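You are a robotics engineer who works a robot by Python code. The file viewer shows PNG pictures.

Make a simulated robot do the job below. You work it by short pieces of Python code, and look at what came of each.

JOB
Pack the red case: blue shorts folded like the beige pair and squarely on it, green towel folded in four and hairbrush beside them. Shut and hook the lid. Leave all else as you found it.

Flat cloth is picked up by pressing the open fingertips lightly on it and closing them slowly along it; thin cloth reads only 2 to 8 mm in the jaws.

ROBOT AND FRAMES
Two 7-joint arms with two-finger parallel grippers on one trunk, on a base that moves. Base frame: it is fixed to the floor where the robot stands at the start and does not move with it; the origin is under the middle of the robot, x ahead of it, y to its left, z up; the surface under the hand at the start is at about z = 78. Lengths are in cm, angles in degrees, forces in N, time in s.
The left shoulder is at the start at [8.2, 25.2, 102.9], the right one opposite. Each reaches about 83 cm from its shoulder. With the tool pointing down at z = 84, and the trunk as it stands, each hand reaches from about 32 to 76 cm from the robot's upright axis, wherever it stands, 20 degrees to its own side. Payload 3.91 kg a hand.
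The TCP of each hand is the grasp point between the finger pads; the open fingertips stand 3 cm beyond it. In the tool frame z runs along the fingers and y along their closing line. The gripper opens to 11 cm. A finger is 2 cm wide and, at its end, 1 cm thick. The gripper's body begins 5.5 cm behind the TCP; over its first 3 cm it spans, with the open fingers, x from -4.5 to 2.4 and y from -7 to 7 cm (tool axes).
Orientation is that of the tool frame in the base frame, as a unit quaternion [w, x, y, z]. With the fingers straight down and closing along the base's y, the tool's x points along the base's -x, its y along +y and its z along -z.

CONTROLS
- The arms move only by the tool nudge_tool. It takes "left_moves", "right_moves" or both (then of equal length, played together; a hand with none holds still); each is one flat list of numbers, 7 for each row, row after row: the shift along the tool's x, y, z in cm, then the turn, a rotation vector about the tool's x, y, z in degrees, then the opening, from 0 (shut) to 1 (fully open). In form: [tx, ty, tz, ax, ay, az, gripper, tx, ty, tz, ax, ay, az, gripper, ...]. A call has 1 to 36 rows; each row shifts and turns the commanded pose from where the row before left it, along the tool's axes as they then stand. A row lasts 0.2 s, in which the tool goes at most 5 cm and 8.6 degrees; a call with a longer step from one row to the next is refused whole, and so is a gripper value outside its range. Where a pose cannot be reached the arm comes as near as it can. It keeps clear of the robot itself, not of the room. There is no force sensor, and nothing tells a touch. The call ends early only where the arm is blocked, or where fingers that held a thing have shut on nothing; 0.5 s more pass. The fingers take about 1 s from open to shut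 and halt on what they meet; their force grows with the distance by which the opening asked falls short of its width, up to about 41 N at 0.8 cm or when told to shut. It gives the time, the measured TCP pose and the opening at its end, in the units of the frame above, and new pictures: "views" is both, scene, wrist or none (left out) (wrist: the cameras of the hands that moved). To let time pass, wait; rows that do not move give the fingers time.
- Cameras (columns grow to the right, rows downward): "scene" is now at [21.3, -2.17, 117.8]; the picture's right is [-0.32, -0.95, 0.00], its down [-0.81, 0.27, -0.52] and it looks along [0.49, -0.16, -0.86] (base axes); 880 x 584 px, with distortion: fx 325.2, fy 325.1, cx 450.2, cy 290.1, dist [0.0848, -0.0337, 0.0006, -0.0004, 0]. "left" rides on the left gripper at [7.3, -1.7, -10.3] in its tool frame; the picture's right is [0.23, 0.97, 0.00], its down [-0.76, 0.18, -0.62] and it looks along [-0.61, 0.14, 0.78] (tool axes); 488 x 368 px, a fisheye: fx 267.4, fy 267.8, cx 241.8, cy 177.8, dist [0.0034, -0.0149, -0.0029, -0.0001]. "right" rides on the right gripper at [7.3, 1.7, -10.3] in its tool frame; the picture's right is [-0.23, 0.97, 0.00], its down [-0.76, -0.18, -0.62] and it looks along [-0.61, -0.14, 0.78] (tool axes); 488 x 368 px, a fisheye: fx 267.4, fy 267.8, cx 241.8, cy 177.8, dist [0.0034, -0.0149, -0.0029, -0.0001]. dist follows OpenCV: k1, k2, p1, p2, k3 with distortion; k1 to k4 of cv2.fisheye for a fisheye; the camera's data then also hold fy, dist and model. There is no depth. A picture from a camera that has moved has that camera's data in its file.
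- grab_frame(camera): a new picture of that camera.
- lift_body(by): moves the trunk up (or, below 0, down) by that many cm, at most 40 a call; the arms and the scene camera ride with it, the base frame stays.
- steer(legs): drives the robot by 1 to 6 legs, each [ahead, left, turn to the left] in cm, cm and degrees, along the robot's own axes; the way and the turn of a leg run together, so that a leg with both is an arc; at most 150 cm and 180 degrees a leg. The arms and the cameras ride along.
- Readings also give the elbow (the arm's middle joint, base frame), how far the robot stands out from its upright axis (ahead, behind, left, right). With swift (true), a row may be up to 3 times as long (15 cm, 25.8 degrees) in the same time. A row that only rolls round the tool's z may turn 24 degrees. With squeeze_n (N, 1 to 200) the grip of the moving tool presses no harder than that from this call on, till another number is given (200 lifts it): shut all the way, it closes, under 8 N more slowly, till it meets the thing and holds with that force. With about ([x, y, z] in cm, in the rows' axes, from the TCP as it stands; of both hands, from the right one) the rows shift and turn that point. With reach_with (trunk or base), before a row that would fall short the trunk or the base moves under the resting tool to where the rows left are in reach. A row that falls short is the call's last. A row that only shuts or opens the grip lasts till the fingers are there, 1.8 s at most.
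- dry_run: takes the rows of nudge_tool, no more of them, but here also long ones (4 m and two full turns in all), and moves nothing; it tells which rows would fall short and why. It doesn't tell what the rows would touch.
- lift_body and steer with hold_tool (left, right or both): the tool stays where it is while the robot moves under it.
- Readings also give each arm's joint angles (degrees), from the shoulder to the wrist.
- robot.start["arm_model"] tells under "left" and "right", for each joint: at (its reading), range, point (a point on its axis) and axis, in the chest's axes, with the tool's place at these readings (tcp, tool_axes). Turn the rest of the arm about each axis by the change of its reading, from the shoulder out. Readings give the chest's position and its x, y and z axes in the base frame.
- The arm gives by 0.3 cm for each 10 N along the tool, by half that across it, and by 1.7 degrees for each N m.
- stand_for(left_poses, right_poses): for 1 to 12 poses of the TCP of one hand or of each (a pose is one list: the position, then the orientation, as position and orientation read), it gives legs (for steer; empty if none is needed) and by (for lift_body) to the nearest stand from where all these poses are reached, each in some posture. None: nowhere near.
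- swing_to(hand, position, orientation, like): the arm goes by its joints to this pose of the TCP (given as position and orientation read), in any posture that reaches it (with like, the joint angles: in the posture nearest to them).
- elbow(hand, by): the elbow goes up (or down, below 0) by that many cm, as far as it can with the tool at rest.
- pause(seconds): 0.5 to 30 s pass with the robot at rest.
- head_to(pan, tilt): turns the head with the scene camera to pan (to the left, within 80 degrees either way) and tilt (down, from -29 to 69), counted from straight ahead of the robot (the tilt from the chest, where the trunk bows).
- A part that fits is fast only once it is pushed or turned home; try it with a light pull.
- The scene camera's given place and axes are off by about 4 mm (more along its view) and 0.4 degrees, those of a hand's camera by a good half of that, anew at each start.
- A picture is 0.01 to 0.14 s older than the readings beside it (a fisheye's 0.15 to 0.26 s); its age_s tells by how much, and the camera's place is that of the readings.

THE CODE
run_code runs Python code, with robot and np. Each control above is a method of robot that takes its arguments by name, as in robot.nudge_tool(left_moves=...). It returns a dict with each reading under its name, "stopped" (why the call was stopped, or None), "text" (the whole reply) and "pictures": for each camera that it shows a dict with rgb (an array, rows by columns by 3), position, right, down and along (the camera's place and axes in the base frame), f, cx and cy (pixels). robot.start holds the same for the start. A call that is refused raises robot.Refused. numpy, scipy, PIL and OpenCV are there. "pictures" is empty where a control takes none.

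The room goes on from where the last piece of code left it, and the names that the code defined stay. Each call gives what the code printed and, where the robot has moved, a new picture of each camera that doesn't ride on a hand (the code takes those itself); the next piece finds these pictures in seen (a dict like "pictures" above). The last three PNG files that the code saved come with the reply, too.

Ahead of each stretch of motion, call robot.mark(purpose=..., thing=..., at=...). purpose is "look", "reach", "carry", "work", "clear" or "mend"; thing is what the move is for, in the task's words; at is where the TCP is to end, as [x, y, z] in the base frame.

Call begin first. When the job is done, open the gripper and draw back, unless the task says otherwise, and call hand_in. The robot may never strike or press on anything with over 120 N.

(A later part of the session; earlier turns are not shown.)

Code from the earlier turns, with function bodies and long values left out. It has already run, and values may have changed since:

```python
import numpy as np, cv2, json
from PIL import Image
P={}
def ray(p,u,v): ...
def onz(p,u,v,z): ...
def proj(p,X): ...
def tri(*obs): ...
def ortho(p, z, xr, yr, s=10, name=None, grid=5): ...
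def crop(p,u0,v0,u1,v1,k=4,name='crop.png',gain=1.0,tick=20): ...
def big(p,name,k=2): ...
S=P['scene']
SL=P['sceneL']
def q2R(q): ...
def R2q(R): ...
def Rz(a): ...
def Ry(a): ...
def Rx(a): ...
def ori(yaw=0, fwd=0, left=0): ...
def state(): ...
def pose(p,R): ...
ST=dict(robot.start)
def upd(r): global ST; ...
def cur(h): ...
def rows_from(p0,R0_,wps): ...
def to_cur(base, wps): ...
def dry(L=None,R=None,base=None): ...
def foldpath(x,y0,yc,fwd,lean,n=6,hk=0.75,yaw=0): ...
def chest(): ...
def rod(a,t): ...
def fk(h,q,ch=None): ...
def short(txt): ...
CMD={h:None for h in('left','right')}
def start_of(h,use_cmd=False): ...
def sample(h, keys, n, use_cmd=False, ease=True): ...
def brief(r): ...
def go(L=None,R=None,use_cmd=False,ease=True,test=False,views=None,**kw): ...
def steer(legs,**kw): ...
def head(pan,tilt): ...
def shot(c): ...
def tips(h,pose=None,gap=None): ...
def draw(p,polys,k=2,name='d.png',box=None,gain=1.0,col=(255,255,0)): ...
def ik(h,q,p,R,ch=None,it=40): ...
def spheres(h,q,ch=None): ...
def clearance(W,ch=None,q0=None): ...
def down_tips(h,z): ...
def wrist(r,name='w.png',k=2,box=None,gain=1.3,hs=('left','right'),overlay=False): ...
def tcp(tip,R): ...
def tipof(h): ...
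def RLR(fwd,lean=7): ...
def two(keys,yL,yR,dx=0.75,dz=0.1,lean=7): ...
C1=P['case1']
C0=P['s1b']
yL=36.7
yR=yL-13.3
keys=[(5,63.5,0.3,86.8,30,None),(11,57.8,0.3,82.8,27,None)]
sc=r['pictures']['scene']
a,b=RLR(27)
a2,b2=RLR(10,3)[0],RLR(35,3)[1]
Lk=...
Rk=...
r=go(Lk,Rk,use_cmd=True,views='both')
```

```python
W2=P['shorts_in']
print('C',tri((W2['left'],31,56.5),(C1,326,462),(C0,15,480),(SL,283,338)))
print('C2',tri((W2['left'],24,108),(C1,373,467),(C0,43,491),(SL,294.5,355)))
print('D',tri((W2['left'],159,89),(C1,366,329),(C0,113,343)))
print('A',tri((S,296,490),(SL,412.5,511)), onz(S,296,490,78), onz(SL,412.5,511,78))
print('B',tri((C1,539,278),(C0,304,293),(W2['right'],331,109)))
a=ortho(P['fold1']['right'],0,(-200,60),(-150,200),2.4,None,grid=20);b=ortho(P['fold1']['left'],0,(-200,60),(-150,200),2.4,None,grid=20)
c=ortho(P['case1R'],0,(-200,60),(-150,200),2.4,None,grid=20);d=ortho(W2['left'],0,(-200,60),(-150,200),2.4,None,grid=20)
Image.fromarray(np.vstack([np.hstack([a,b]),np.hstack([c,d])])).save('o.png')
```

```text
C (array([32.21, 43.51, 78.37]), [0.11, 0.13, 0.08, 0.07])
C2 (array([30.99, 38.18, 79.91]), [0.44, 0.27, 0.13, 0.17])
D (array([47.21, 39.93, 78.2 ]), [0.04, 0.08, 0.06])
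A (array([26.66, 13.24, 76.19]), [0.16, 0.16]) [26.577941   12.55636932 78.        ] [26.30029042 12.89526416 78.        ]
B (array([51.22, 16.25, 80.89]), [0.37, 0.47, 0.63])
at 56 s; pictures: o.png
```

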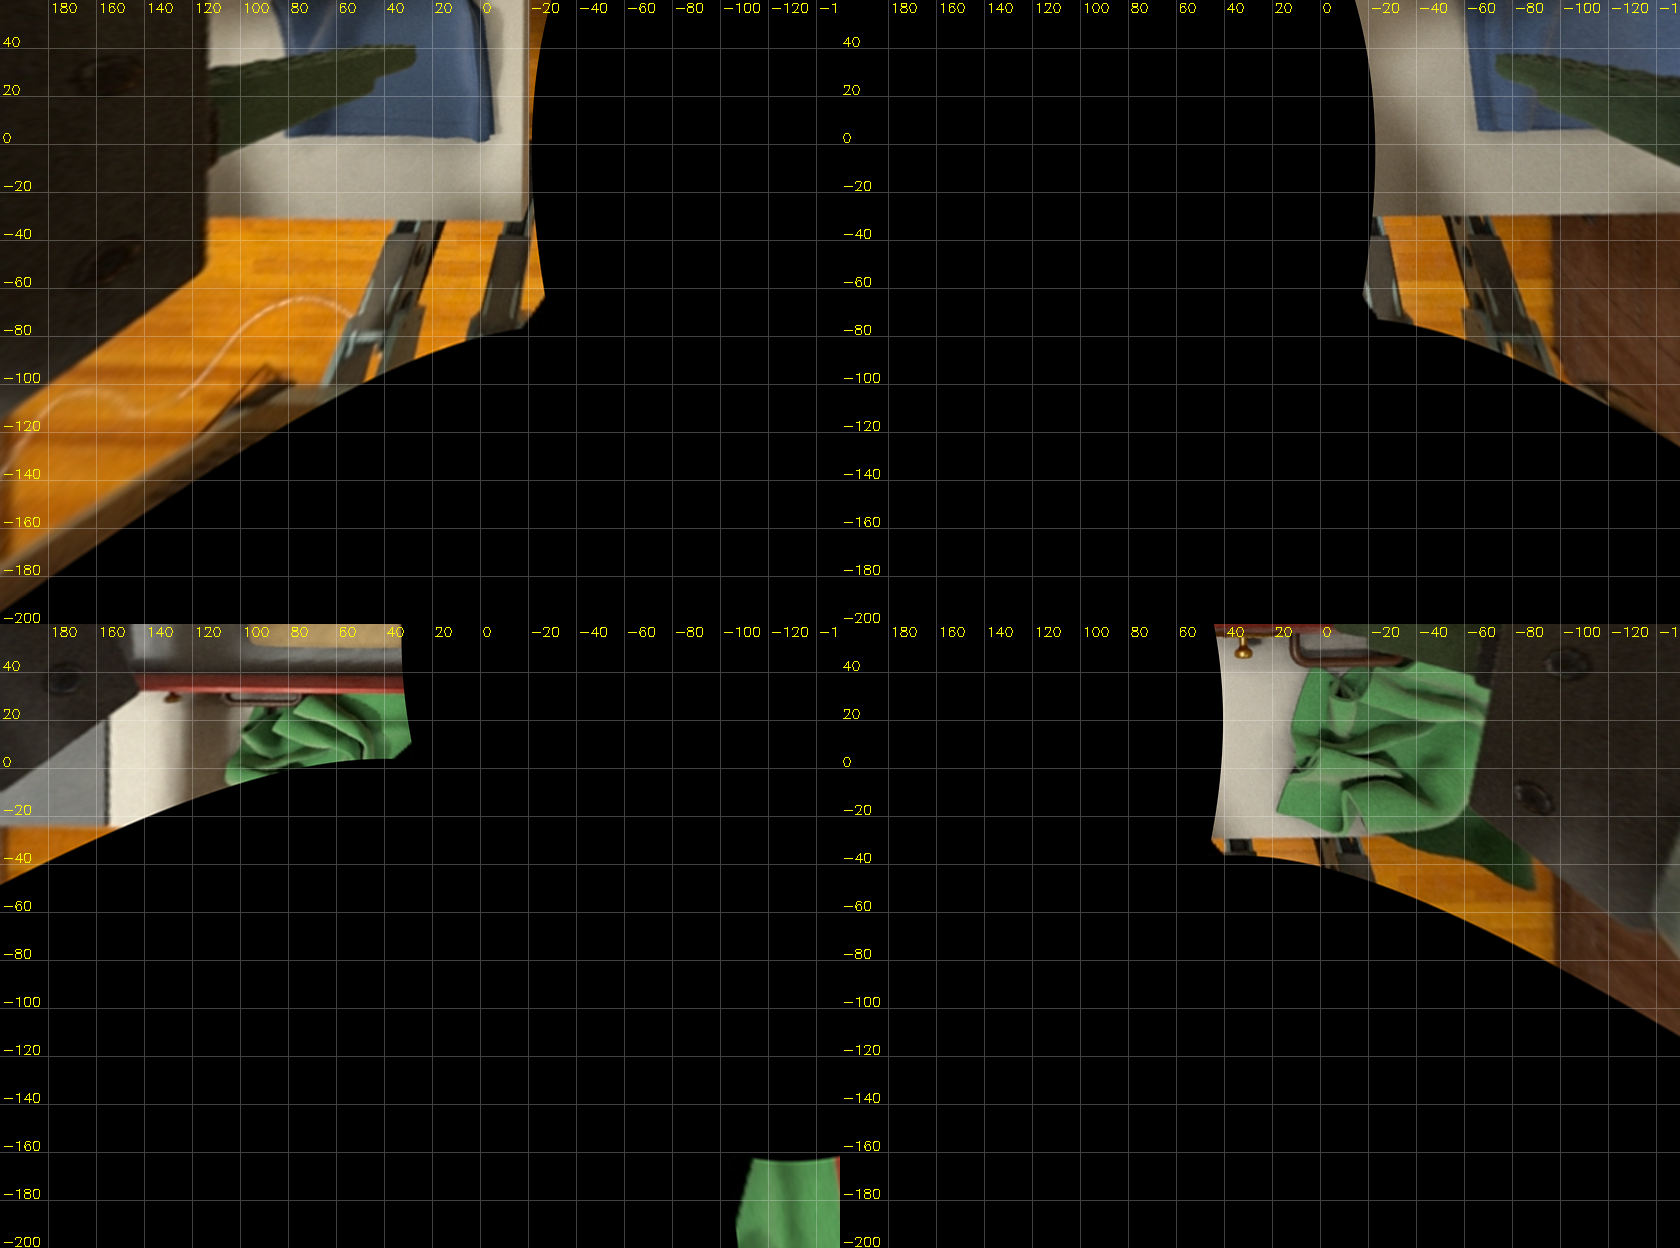

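```python
for bx,by in((-8,30),(-11,30),(-14,30),(-17,30),(-11,36),(-14,36)):
  for fwd in (35,45):
    a=ori(-90,0,0);b=ori(90,fwd,0)
    L=[(tcp((33,42,86),a),a,.4),(tcp((33,42,78.3),a),a,.4),(tcp((33,45,100),a),a,.4)]
    R=[(tcp((25,15,84),b),b,.4),(tcp((25,14.5,76.5),b),b,.4),(tcp((30,12,98),ori(90,20)),ori(90,20),.4)]
    print(bx,by,fwd,dry(L,R,(bx,by,0))[:200])
```

```text
-8 30 35 right hand would fall short: row 1, 2, 3 (row 1: joint 4 at its end (1 is at the shoulder); short by 14.3 cm and 3.0 degrees; another posture of the arm reaches the last pose; with reach_with the robo
-8 30 45 right hand would fall short: row 1, 2, 3 (row 1: joint 4 at its end (1 is at the shoulder); short by 15.4 cm and 9.0 degrees; another posture of the arm reaches the last pose; with reach_with the robo
-11 30 35 right hand would fall short: row 1, 2, 3 (row 1: joint 4 at its end (1 is at the shoulder); short by 11.5 cm and 3.0 degrees; another posture of the arm reaches the last pose; with reach_with the robo
-11 30 45 right hand would fall short: row 1, 2, 3 (row 1: joint 4 at its end (1 is at the shoulder); short by 12.8 cm and 9.0 degrees; another posture of the arm reaches the last pose; with reach_with the robo
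-14 30 35 right hand would fall short: row 1, 2, 3 (row 1: joint 4 at its end (1 is at the shoulder); short by 8.7 cm and 2.0 degrees; another posture of the arm reaches the last pose; with reach_with the robot
-14 30 45 right hand would fall short: row 1, 2, 3 (row 1: joint 4 at its end (1 is at the shoulder); short by 10.4 cm and 8.0 degrees; another posture of the arm reaches the last pose; with reach_with the robo
-17 30 35 right hand would fall short: row 1, 2, 3 (row 1: joint 4 at its end (1 is at the shoulder); short by 5.7 cm and 2.0 degrees; another posture of the arm reaches the last pose; with reach_with the robot
-17 30 45 right hand would fall short: row 1, 2, 3 (row 1: joint 4 at its end (1 is at the shoulder); short by 8.0 cm and 7.0 degrees; another posture of the arm reaches the last pose; with reach_with the robot
-11 36 35 right hand would fall short: row 1, 2, 3 (row 1: joint 4 at its end (1 is at the shoulder); short by 11.5 cm and 2.0 degrees; another posture of the arm reaches the last pose; with reach_with the robo
-11 36 45 right hand would fall short: row 1, 2, 3 (row 1: joint 4 at its end (1 is at the shoulder); short by 12.6 cm and 9.0 degrees; another posture of the arm reaches the last pose; with reach_with the robo
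-14 36 35 right hand would fall short: row 1, 2, 3 (row 1: joint 4 at its end (1 is at the shoulder); short by 8.9 cm and 2.0 degrees; another posture of the arm reaches the last pose; with reach_with the robot
-14 36 45 right hand would fall short: row 1, 2, 3 (row 1: joint 4 at its end (1 is at the shoulder); short by 10.2 cm and 8.0 degrees; another posture of the arm reaches the last pose; with reach_with the robo
at 56 s; pictures: scene
```

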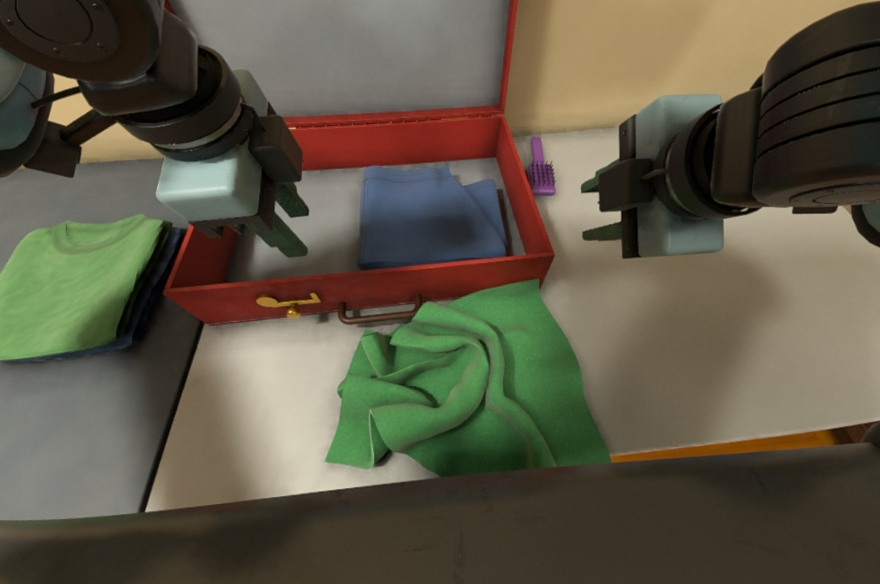

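```python
for bx,by in((-14,12),(-17,12),(-14,16),(-17,16),(-20,16),(-20,20),(-22,20)):
  for fwd in (35,45):
    a=ori(-90,0,0);b=ori(90,fwd,0)
    L=[(tcp((33,42,86),a),a,.4),(tcp((33,42,78.3),a),a,.4),(tcp((33,45,100),a),a,.4)]
    R=[(tcp((27,15,84),b),b,.4),(tcp((26,14.5,76.5),b),b,.4),(tcp((33,12,98),ori(90,10)),ori(90,10),.4)]
    print(bx,by,fwd,dry(L,R,(bx,by,0))[:150])
```

```text
-14 12 35 every row is in reach
-14 12 45 every row is in reach
-17 12 35 every row is in reach
-17 12 45 every row is in reach
-14 16 35 every row is in reach
-14 16 45 every row is in reach
-17 16 35 every row is in reach
-17 16 45 every row is in reach
-20 16 35 every row is in reach
-20 16 45 every row is in reach
-20 20 35 every row is in reach
-20 20 45 every row is in reach
-22 20 35 every row is in reach
-22 20 45 every row is in reach
at 56 s; pictures: scene
```

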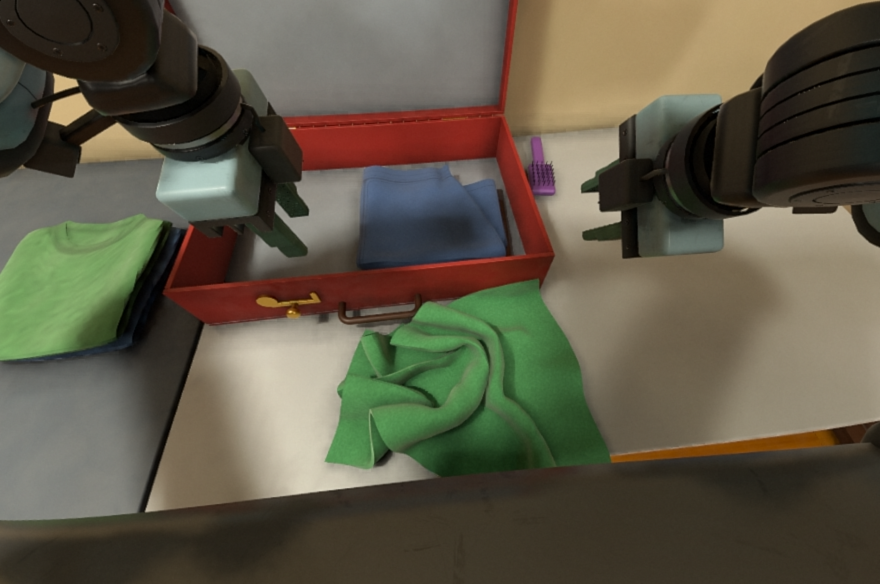

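```python
def drive(x,y,hd=0,**kw):
    cx,cy,ch=ST['robot x, y, heading']
    d=Rz(-(ch+hd)/2)@np.array([x-cx,y-cy,0])
    return steer([[float(d[0]),float(d[1]),float(hd-ch)]],**kw)
robot.mark(purpose='reach',thing='green towel',at=[31,28,95])
r=drive(-16,16)
T0=r['pictures']['scene'];T0L=shot('left');T0R=shot('right')
big(T0,'a.png',1.6);wrist(None)
```

```text
t 58.5 stopped None base [-16.0, 15.81, -0.1] chest [-9.23, 15.81, 104.04]
left [30.74, 28.91, 94.96] gap 3.8 q [133.3, 38.3, -80.7, 117.9, 93.8, -95.4, -8.1] elbow [20.0, 59.08, 107.8]
right [30.44, -3.43, 94.45] gap 4.07 q [130.2, 54.0, -80.7, 138.3, 68.5, -89.3, -7.2] elbow [14.01, -34.68, 105.7]
at 59 s; pictures: scene, a.png, w.png
```

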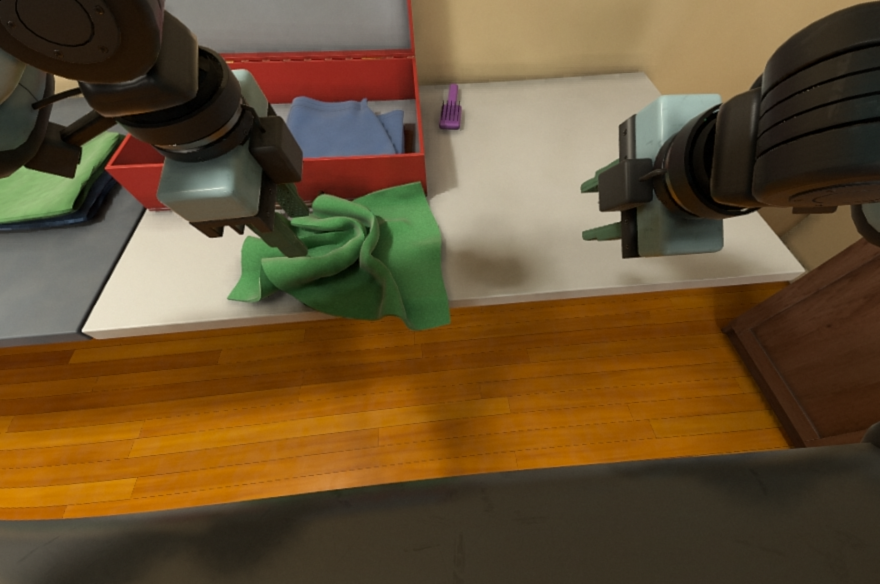

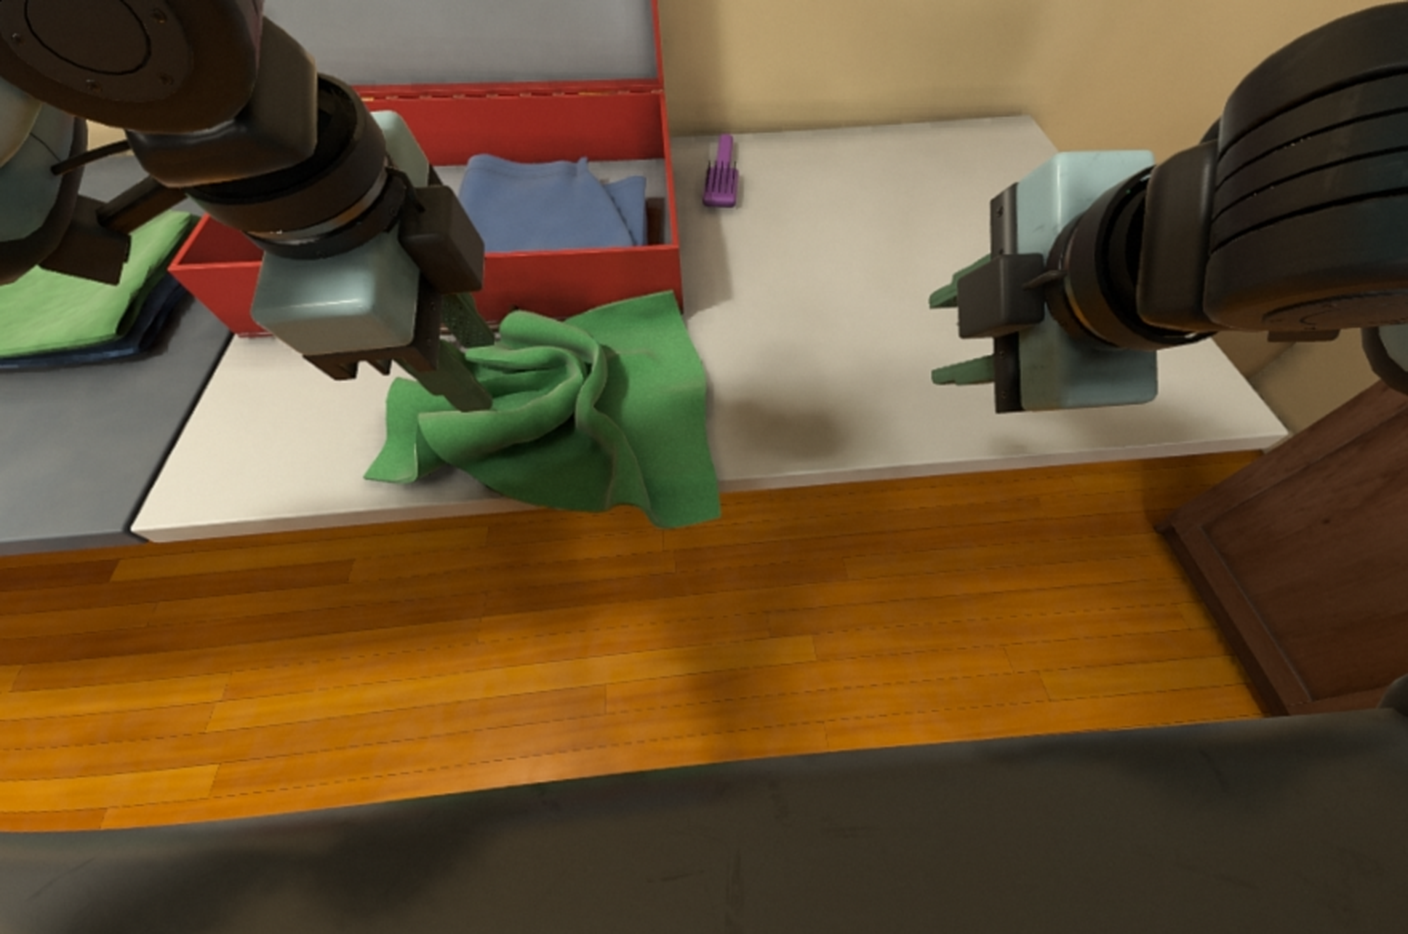

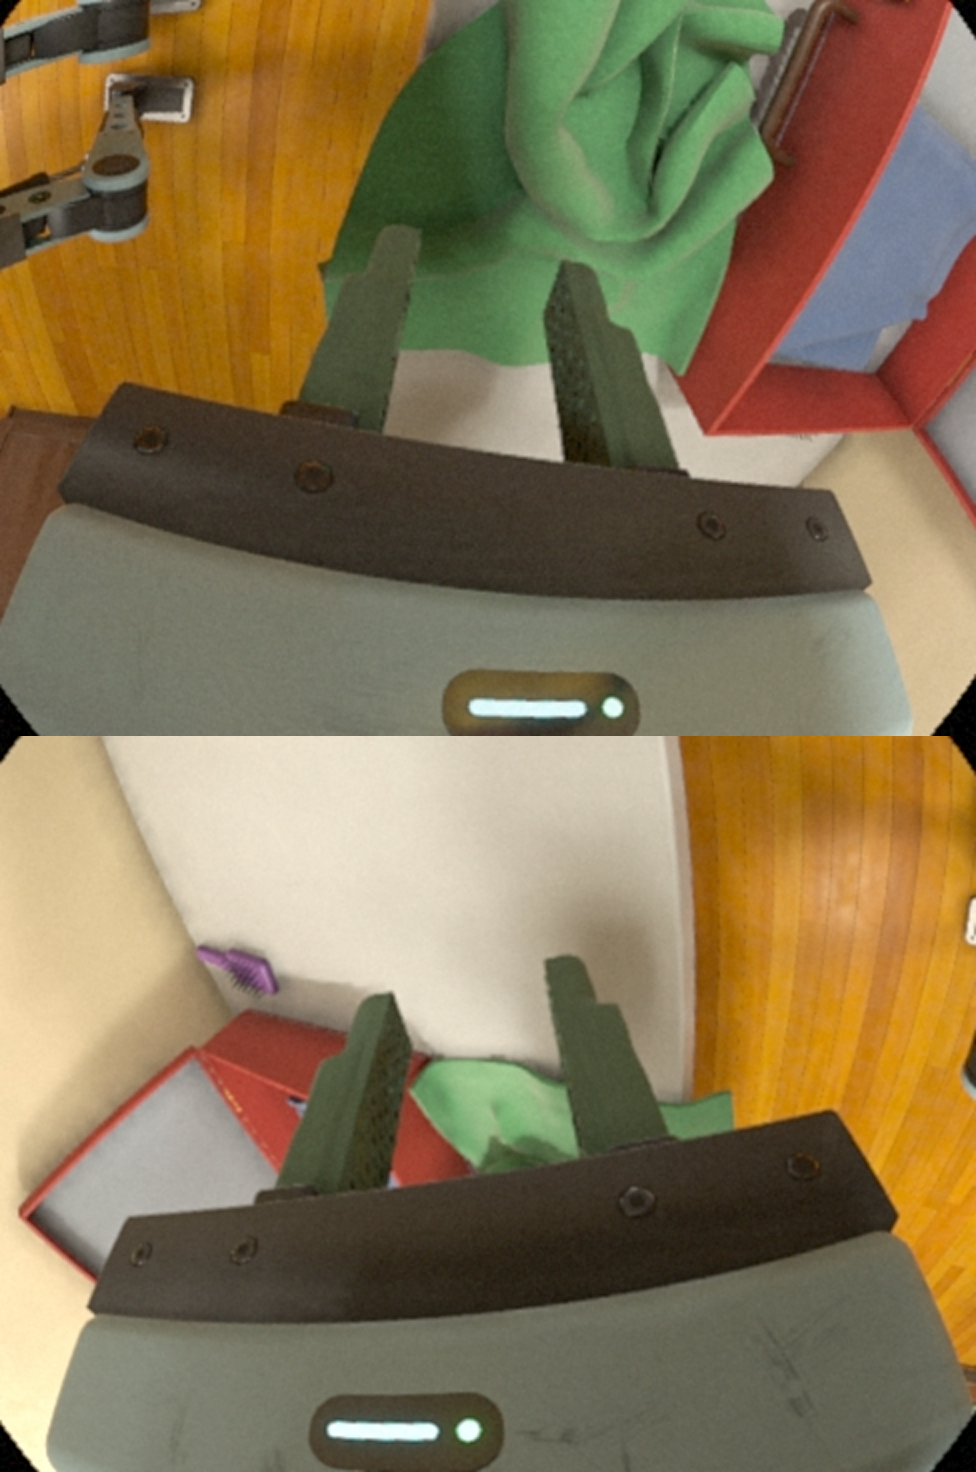

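```python
print('A',tri((T0,450.5,323),(S,296,490),(T0R,366,178.5)),tri((T0,450.5,323),(S,296,490)),tri((T0,450.5,323),(T0R,366,178.5)))
print('A2',tri((T0,414,330),(S,236,524),(SL,372,485)))
print('C',tri((T0,228,299),(C1,326,462)))
print('table corner',tri((T0,805,272),(S,689,318)),tri((T0,82,330),(SL,203,306)))
print('edge in R',onz(T0R,342,100,78.2),onz(T0R,342,150,78.2),onz(T0R,342,170,78.2),'scene',onz(T0,470,299,78))
crop(T0,210,230,470,345,5,'c1.png',1.3)
crop(T0R,290,140,400,220,10,'c2.png',1.3)
```

```text
A (array([27.25, 13.37, 75.71]), [0.51, 0.37, 0.85]) (array([26.79, 13.3 , 75.75]), [0.12, 0.12]) (array([27.5 , 13.39, 75.56]), [0.67, 0.67])
A2 (array([25.66, 18.5 , 76.93]), [0.19, 0.19, 0.03])
C (array([32.21, 43.74, 77.87]), [0.04, 0.04])
table corner (array([ 30.28, -39.63,  76.57]), [0.08, 0.08]) (array([29.02, 60.29, 78.02]), [0.06, 0.06])
edge in R [30.64162163  1.42286678 78.2       ] [30.77445088  7.806929   78.2       ] [30.755501   10.86245805 78.2       ] scene [29.10273504 10.2279642  78.        ]
at 59 s; pictures: c1.png, c2.png
```

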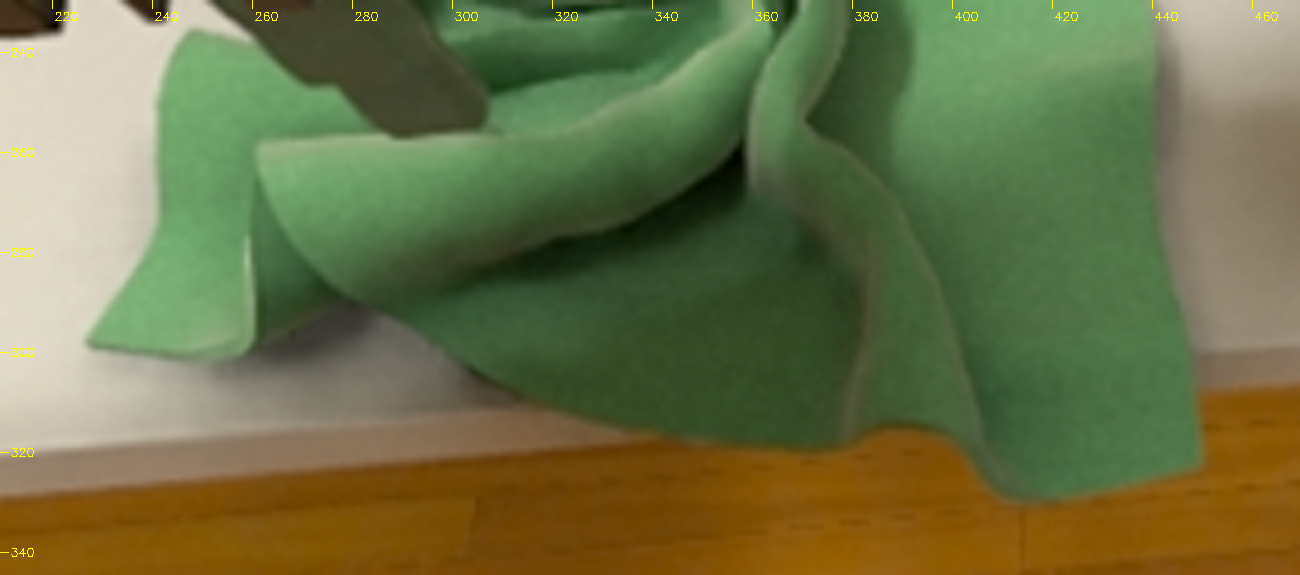

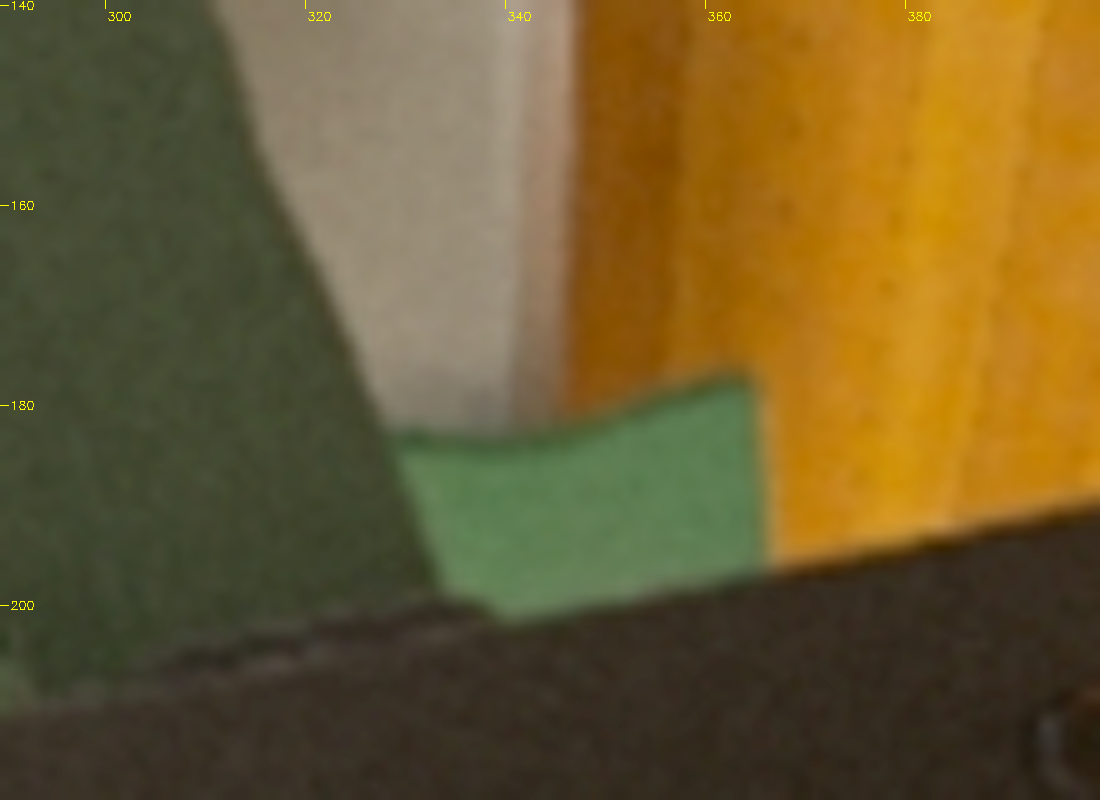

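```python
RA=ori(90,55,0);RC=ori(-90,0,-3)
u=RA[:,2];n=np.array([np.cos(np.radians(55)),0,np.sin(np.radians(55))])
low=np.array([29.3,14.9,74.3]);cA=low+3.1*n
print(u,cA)
robot.mark(purpose='reach',thing='green towel',at=[25,14.9,81])
Lk=[(6,tcp((33,39.5,88),RC),RC,0.34),(11,tcp((33.5,41.5,82),RC),RC,0.34)]
Rk=[(6,tcp((28,11,85.5),ori(90,48)),ori(90,48),0.5),(11,tcp(cA-4.5*u,RA),RA,0.565)]
W=go(Lk,Rk,test=True);c=clearance(W);print(c)
r=go(Lk,Rk,views='both')
P['t1']=r['pictures']
pr=r['pictures']['right'];pl=r['pictures']['left']
Image.fromarray(np.vstack([draw(pl,tips('left')+down_tips('left',78.3),3,None,(80,0,420,220),1.4),draw(pr,tips('right')+[t+4.5*u for t in tips('right')],3,None,(80,0,420,220),1.4)])).save('w.png')
crop(r['pictures']['scene'],180,230,560,380,4,'c1.png',1.3)
```

```text
[ 0.81915204  0.         -0.57357644] [31.07808695 14.9        76.83937134]
left max step 2.69 1.7
right max step 3.8 2.24
every row is in reach
(array([23.8, 23.3, 22.5, 21.8, 21.3, 20.9, 20.6, 20.2, 20. , 19.8, 19.8]), {'left': array([121.81623791,  55.13269442, -85.13878867, 111.44064264,
        91.4520336 , -90.73028157, -33.54081764]), 'right': array([ 118.17714057,    6.90140481, -108.92027418,  132.04215228,
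         27.36125792, -112.84756181,   32.19309788])})
t 61.3 stopped None base [-16.05, 15.77, -0.1] chest [-9.36, 15.72, 104.07]
left [33.38, 41.56, 85.05] gap 3.8 err [-0.12 -0.1   0.05] rot [0.1 0.2 0.2] q [120.8, 55.0, -84.0, 111.3, 91.1, -91.4, -33.4] elbow [13.98, 66.4, 102.01]
right [24.79, 14.82, 81.18] gap 6.27 err [-0.14 -0.08  0.04] rot [ 0.1 -0.   0. ] q [130.4, 1.6, -117.0, 131.9, 36.8, -105.3, 45.0] elbow [25.5, -7.8, 105.21]
left joints allow a turn about the tool's z of: [130.0, -200.0]
right joints allow a turn about the tool's z of: [140.0, -70.0]
at 61 s; pictures: scene, w.png, c1.png
```

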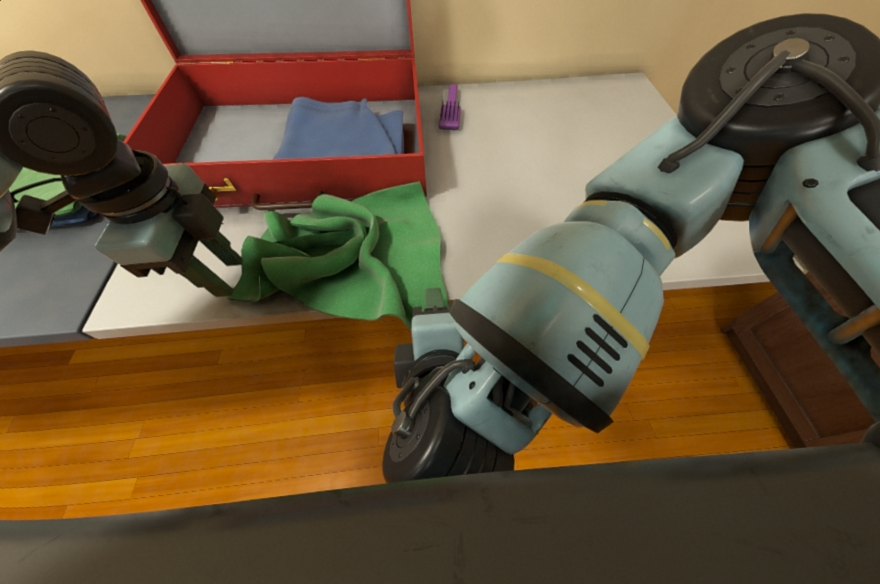

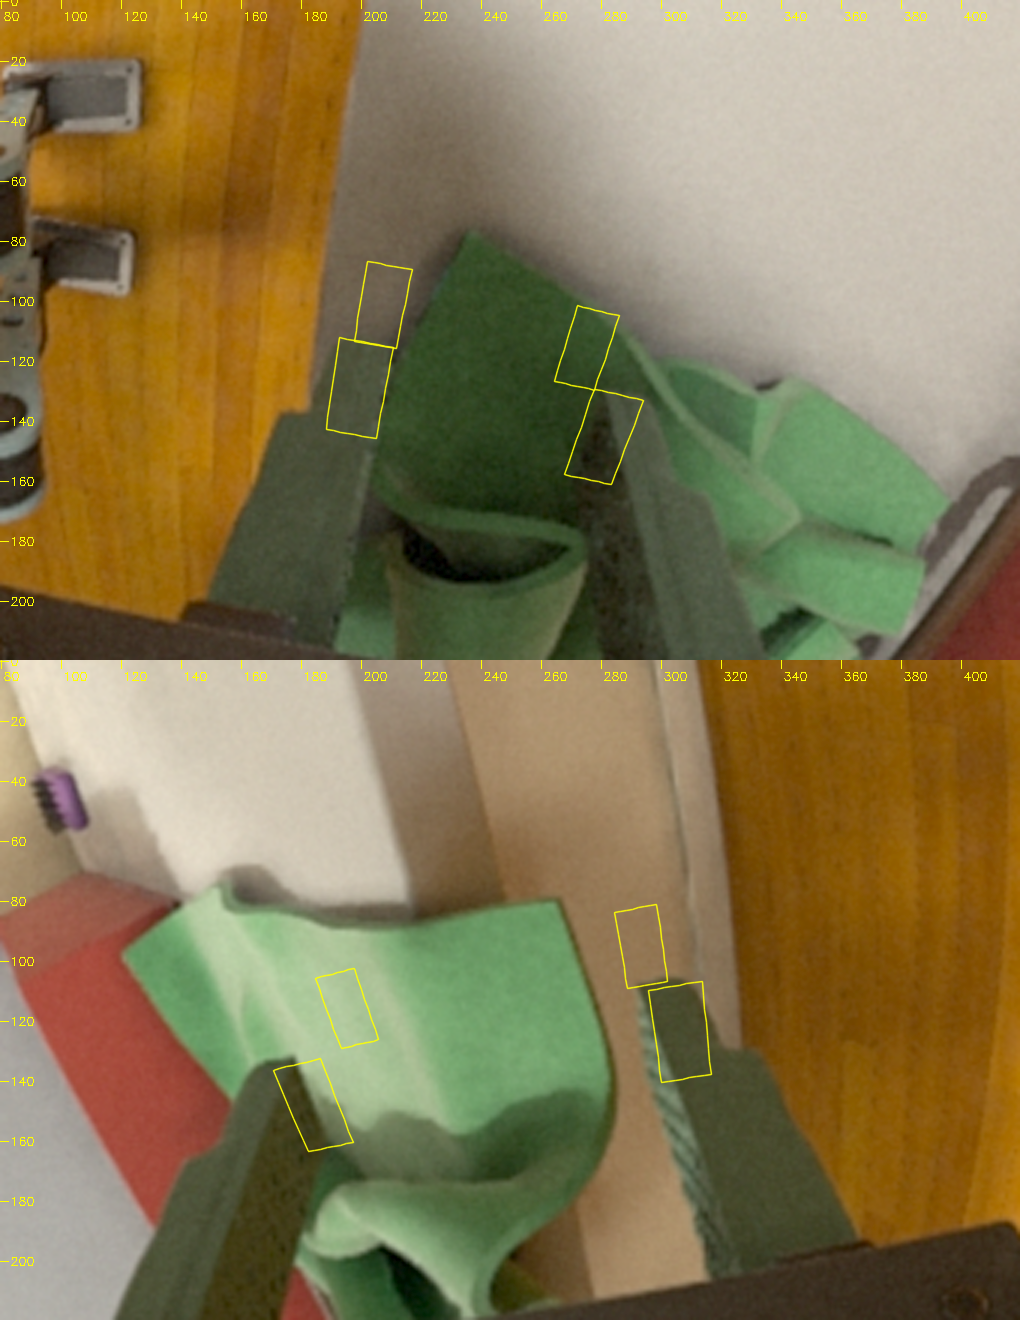

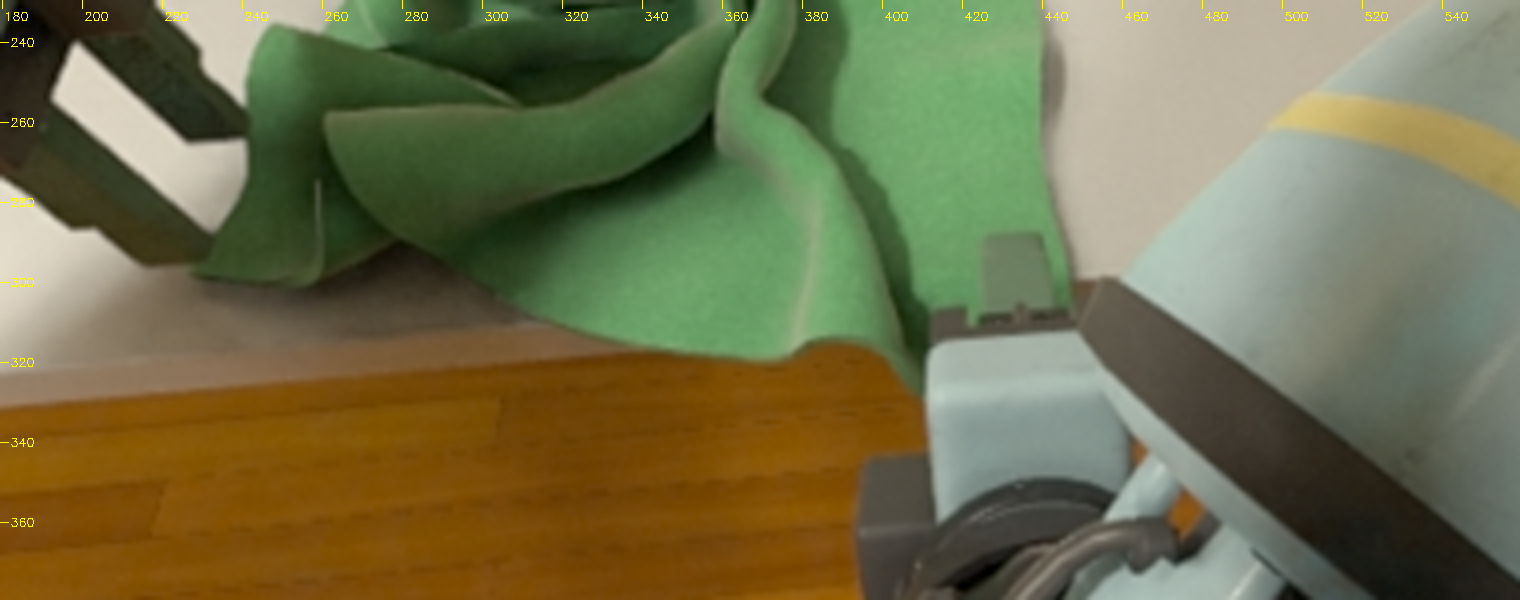

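```python
print('A right',tri((T0R,365,177.5),(pr,265.5,80)))
for z in (77.8,78.2,78.6): print(z,onz(pr,214.5,75,z).round(2),onz(pr,200,5,z).round(2),onz(T0R,341,165,z).round(2))
print('C left',tri((W2['left'],31,56.5),(pl,237,76)), onz(pl,237,76,78.5),onz(pl,215,115,78.5),onz(pl,287,113,78.5),onz(pl,186,105,78.1))
```

```text
A right (array([28.07, 12.62, 76.63]), [0.04, 0.04])
77.8 [32.2  12.31 77.8 ] [31.36  7.25 77.8 ] [31.02 10.47 77.8 ]
78.2 [31.36 12.06 78.2 ] [30.55  7.26 78.2 ] [30.89 10.1  78.2 ]
78.6 [30.51 11.82 78.6 ] [29.75  7.27 78.6 ] [30.76  9.73 78.6 ]
C left (array([32.55, 43.66, 78.73]), [0.11, 0.11]) [32.56012964 43.69115116 78.5       ] [31.70762539 40.55908099 78.5       ] [36.49094895 41.90892573 78.5       ] [29.55959927 40.7022417  78.1       ]
at 61 s; pictures: none, as the robot has not moved
```

```python
low=np.array([29.2,14.4,74.7]);cA=low+3.1*n
robot.mark(purpose='reach',thing='green towel',at=[28.5,14.4,79])
r=go([(6,tcp((33.25,41.1,78.15),RC),RC,None)],[(6,tcp(cA,RA),RA,None)],use_cmd=True,views='wrist')
wrist(r,k=3,box=(80,0,420,220),gain=1.5)
```

```text
t 63.5 stopped None base [-16.05, 15.77, -0.1] chest [-9.4, 15.71, 104.12]
left [33.17, 41.17, 81.44] gap 3.76 err [-0.08 -0.09  0.29] rot [ 0.2 -0.2  0.2] q [117.8, 54.8, -86.7, 111.9, 87.3, -87.1, -32.7] elbow [14.0, 66.31, 100.78]
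right [28.5, 14.41, 79.0] gap 6.27 err [-0.02  0.01  0.04] rot [-0.1  0.   0. ] q [129.5, 4.4, -120.6, 126.4, 32.2, -98.3, 41.8] elbow [25.61, -9.5, 104.61]
left joints allow a turn about the tool's z of: [140.0, -200.0]
right joints allow a turn about the tool's z of: [230.0, -70.0]
at 64 s; pictures: scene, w.png
```

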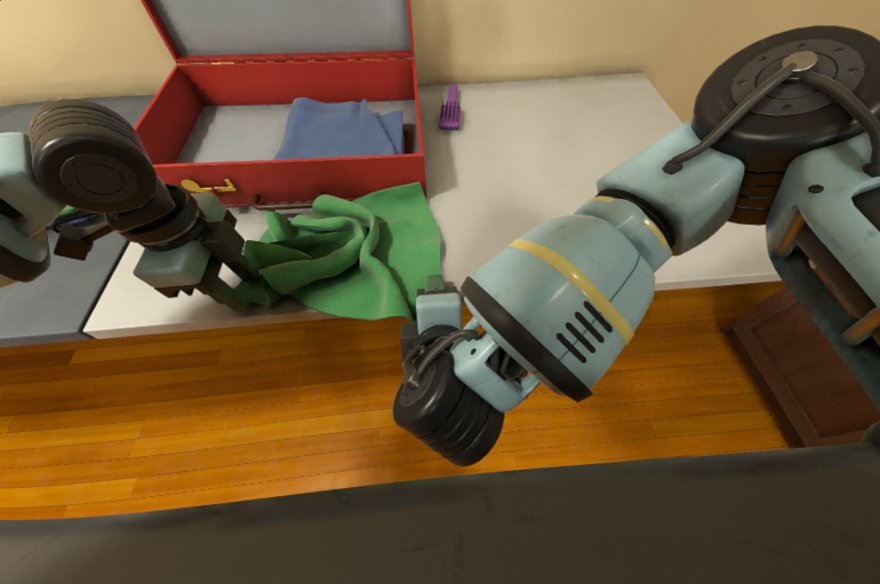

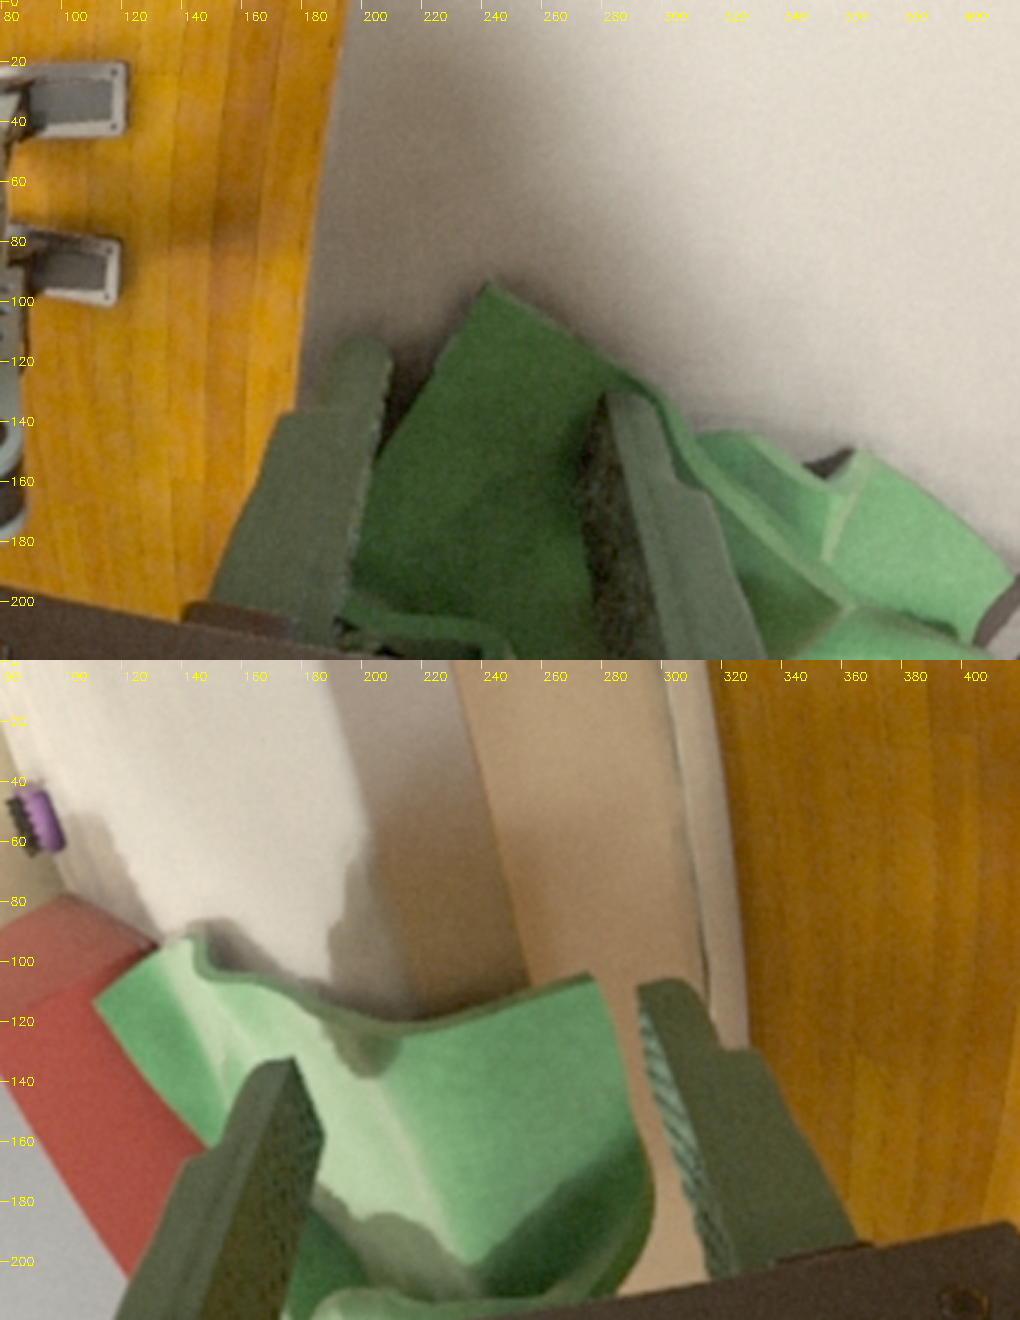

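```python
def cen(lowx,lowz,g): return tcp(np.array([lowx,14.3,lowz])+g/2*n,RA)
pl0=CMD['left'][0]
robot.mark(purpose='work',thing='green towel',at=[27.6,14.3,81])
Lk=[(1,pl0+[0,0,0.08],None,None),(8,pl0+[1.5,0,0.08],None,0.03),(9,None,None,0)]
Rk=[(2,cen(29.8,75.3,5.6),None,5.6/11),(5,cen(29.3,77.3,3.2),None,3.2/11),(8,cen(29.9,79.2,0.5),None,0.03),(9,None,None,0)]
r=go(Lk,Rk,use_cmd=True,ease=False,views='wrist')
wrist(r,k=3,box=(80,0,420,220),gain=1.5)
```

```text
t 65.8 stopped None base [-16.05, 15.77, -0.1] chest [-9.37, 15.7, 104.06]
left [34.58, 41.17, 81.48] gap 0.38 err [-0.17 -0.09  0.25] rot [ 0.3 -0.2 -0.1] q [117.9, 53.3, -86.3, 108.8, 87.3, -87.5, -34.5] elbow [14.69, 65.7, 100.71]
right [27.51, 14.25, 81.22] gap 0.42 err [-0.08 -0.05  0.09] rot [ 0.1 -0.   0. ] q [132.0, 4.8, -118.0, 129.7, 35.4, -100.2, 42.0] elbow [25.51, -9.71, 106.12]
left joints allow a turn about the tool's z of: [130.0, -200.0]
right joints allow a turn about the tool's z of: [230.0, -80.0]
at 66 s; pictures: scene, w.png
```

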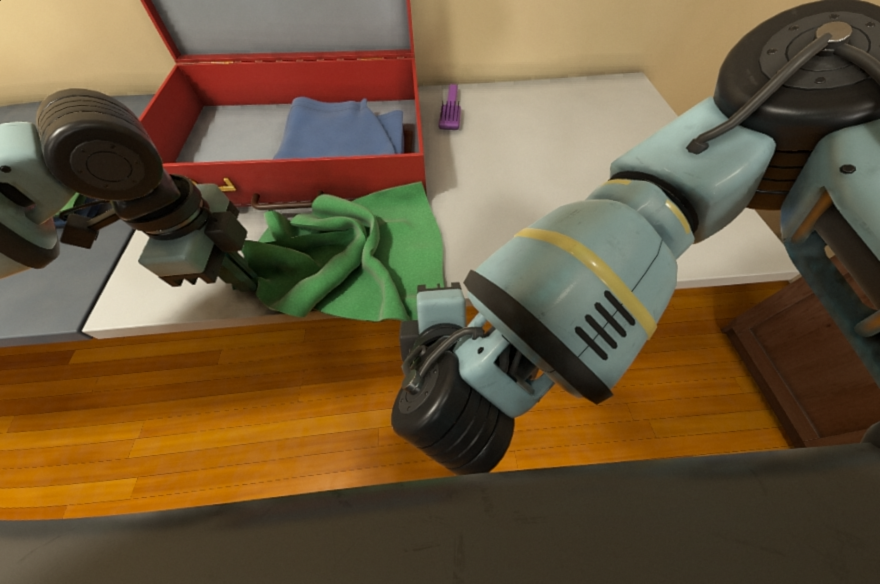

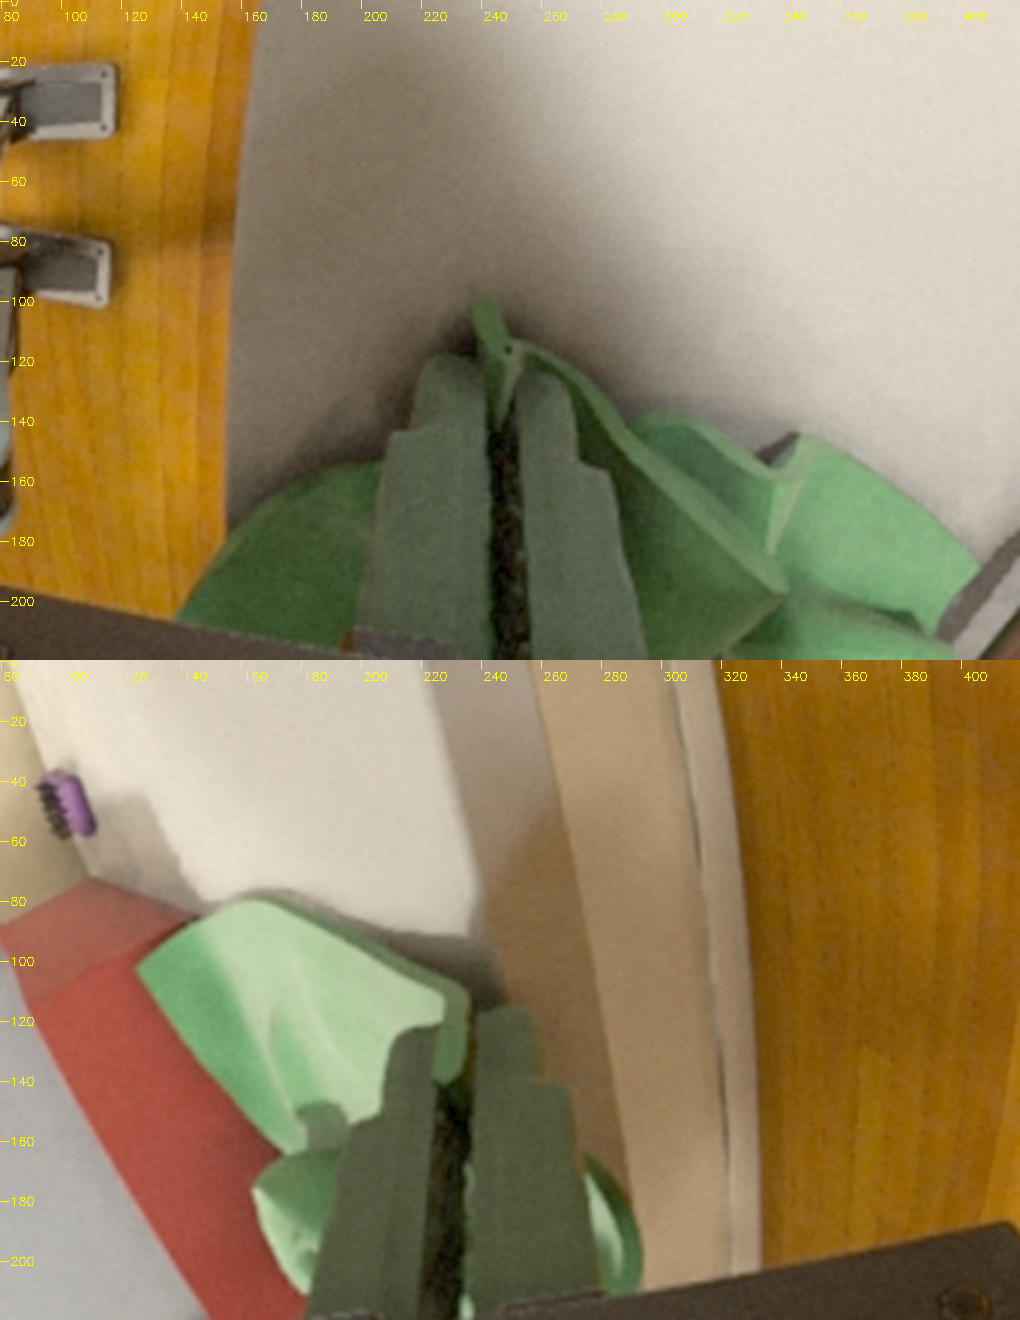

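```python
a=crop(r['pictures']['left'],200,80,300,170,8,None,1.8);b=crop(r['pictures']['right'],185,80,285,170,8,None,1.6)
Image.fromarray(np.hstack([a,b])).save('c1.png')
crop(seen['scene'],200,210,360,330,8,'c2.png',1.8)
```

```text
at 66 s; pictures: c1.png, c2.png
```

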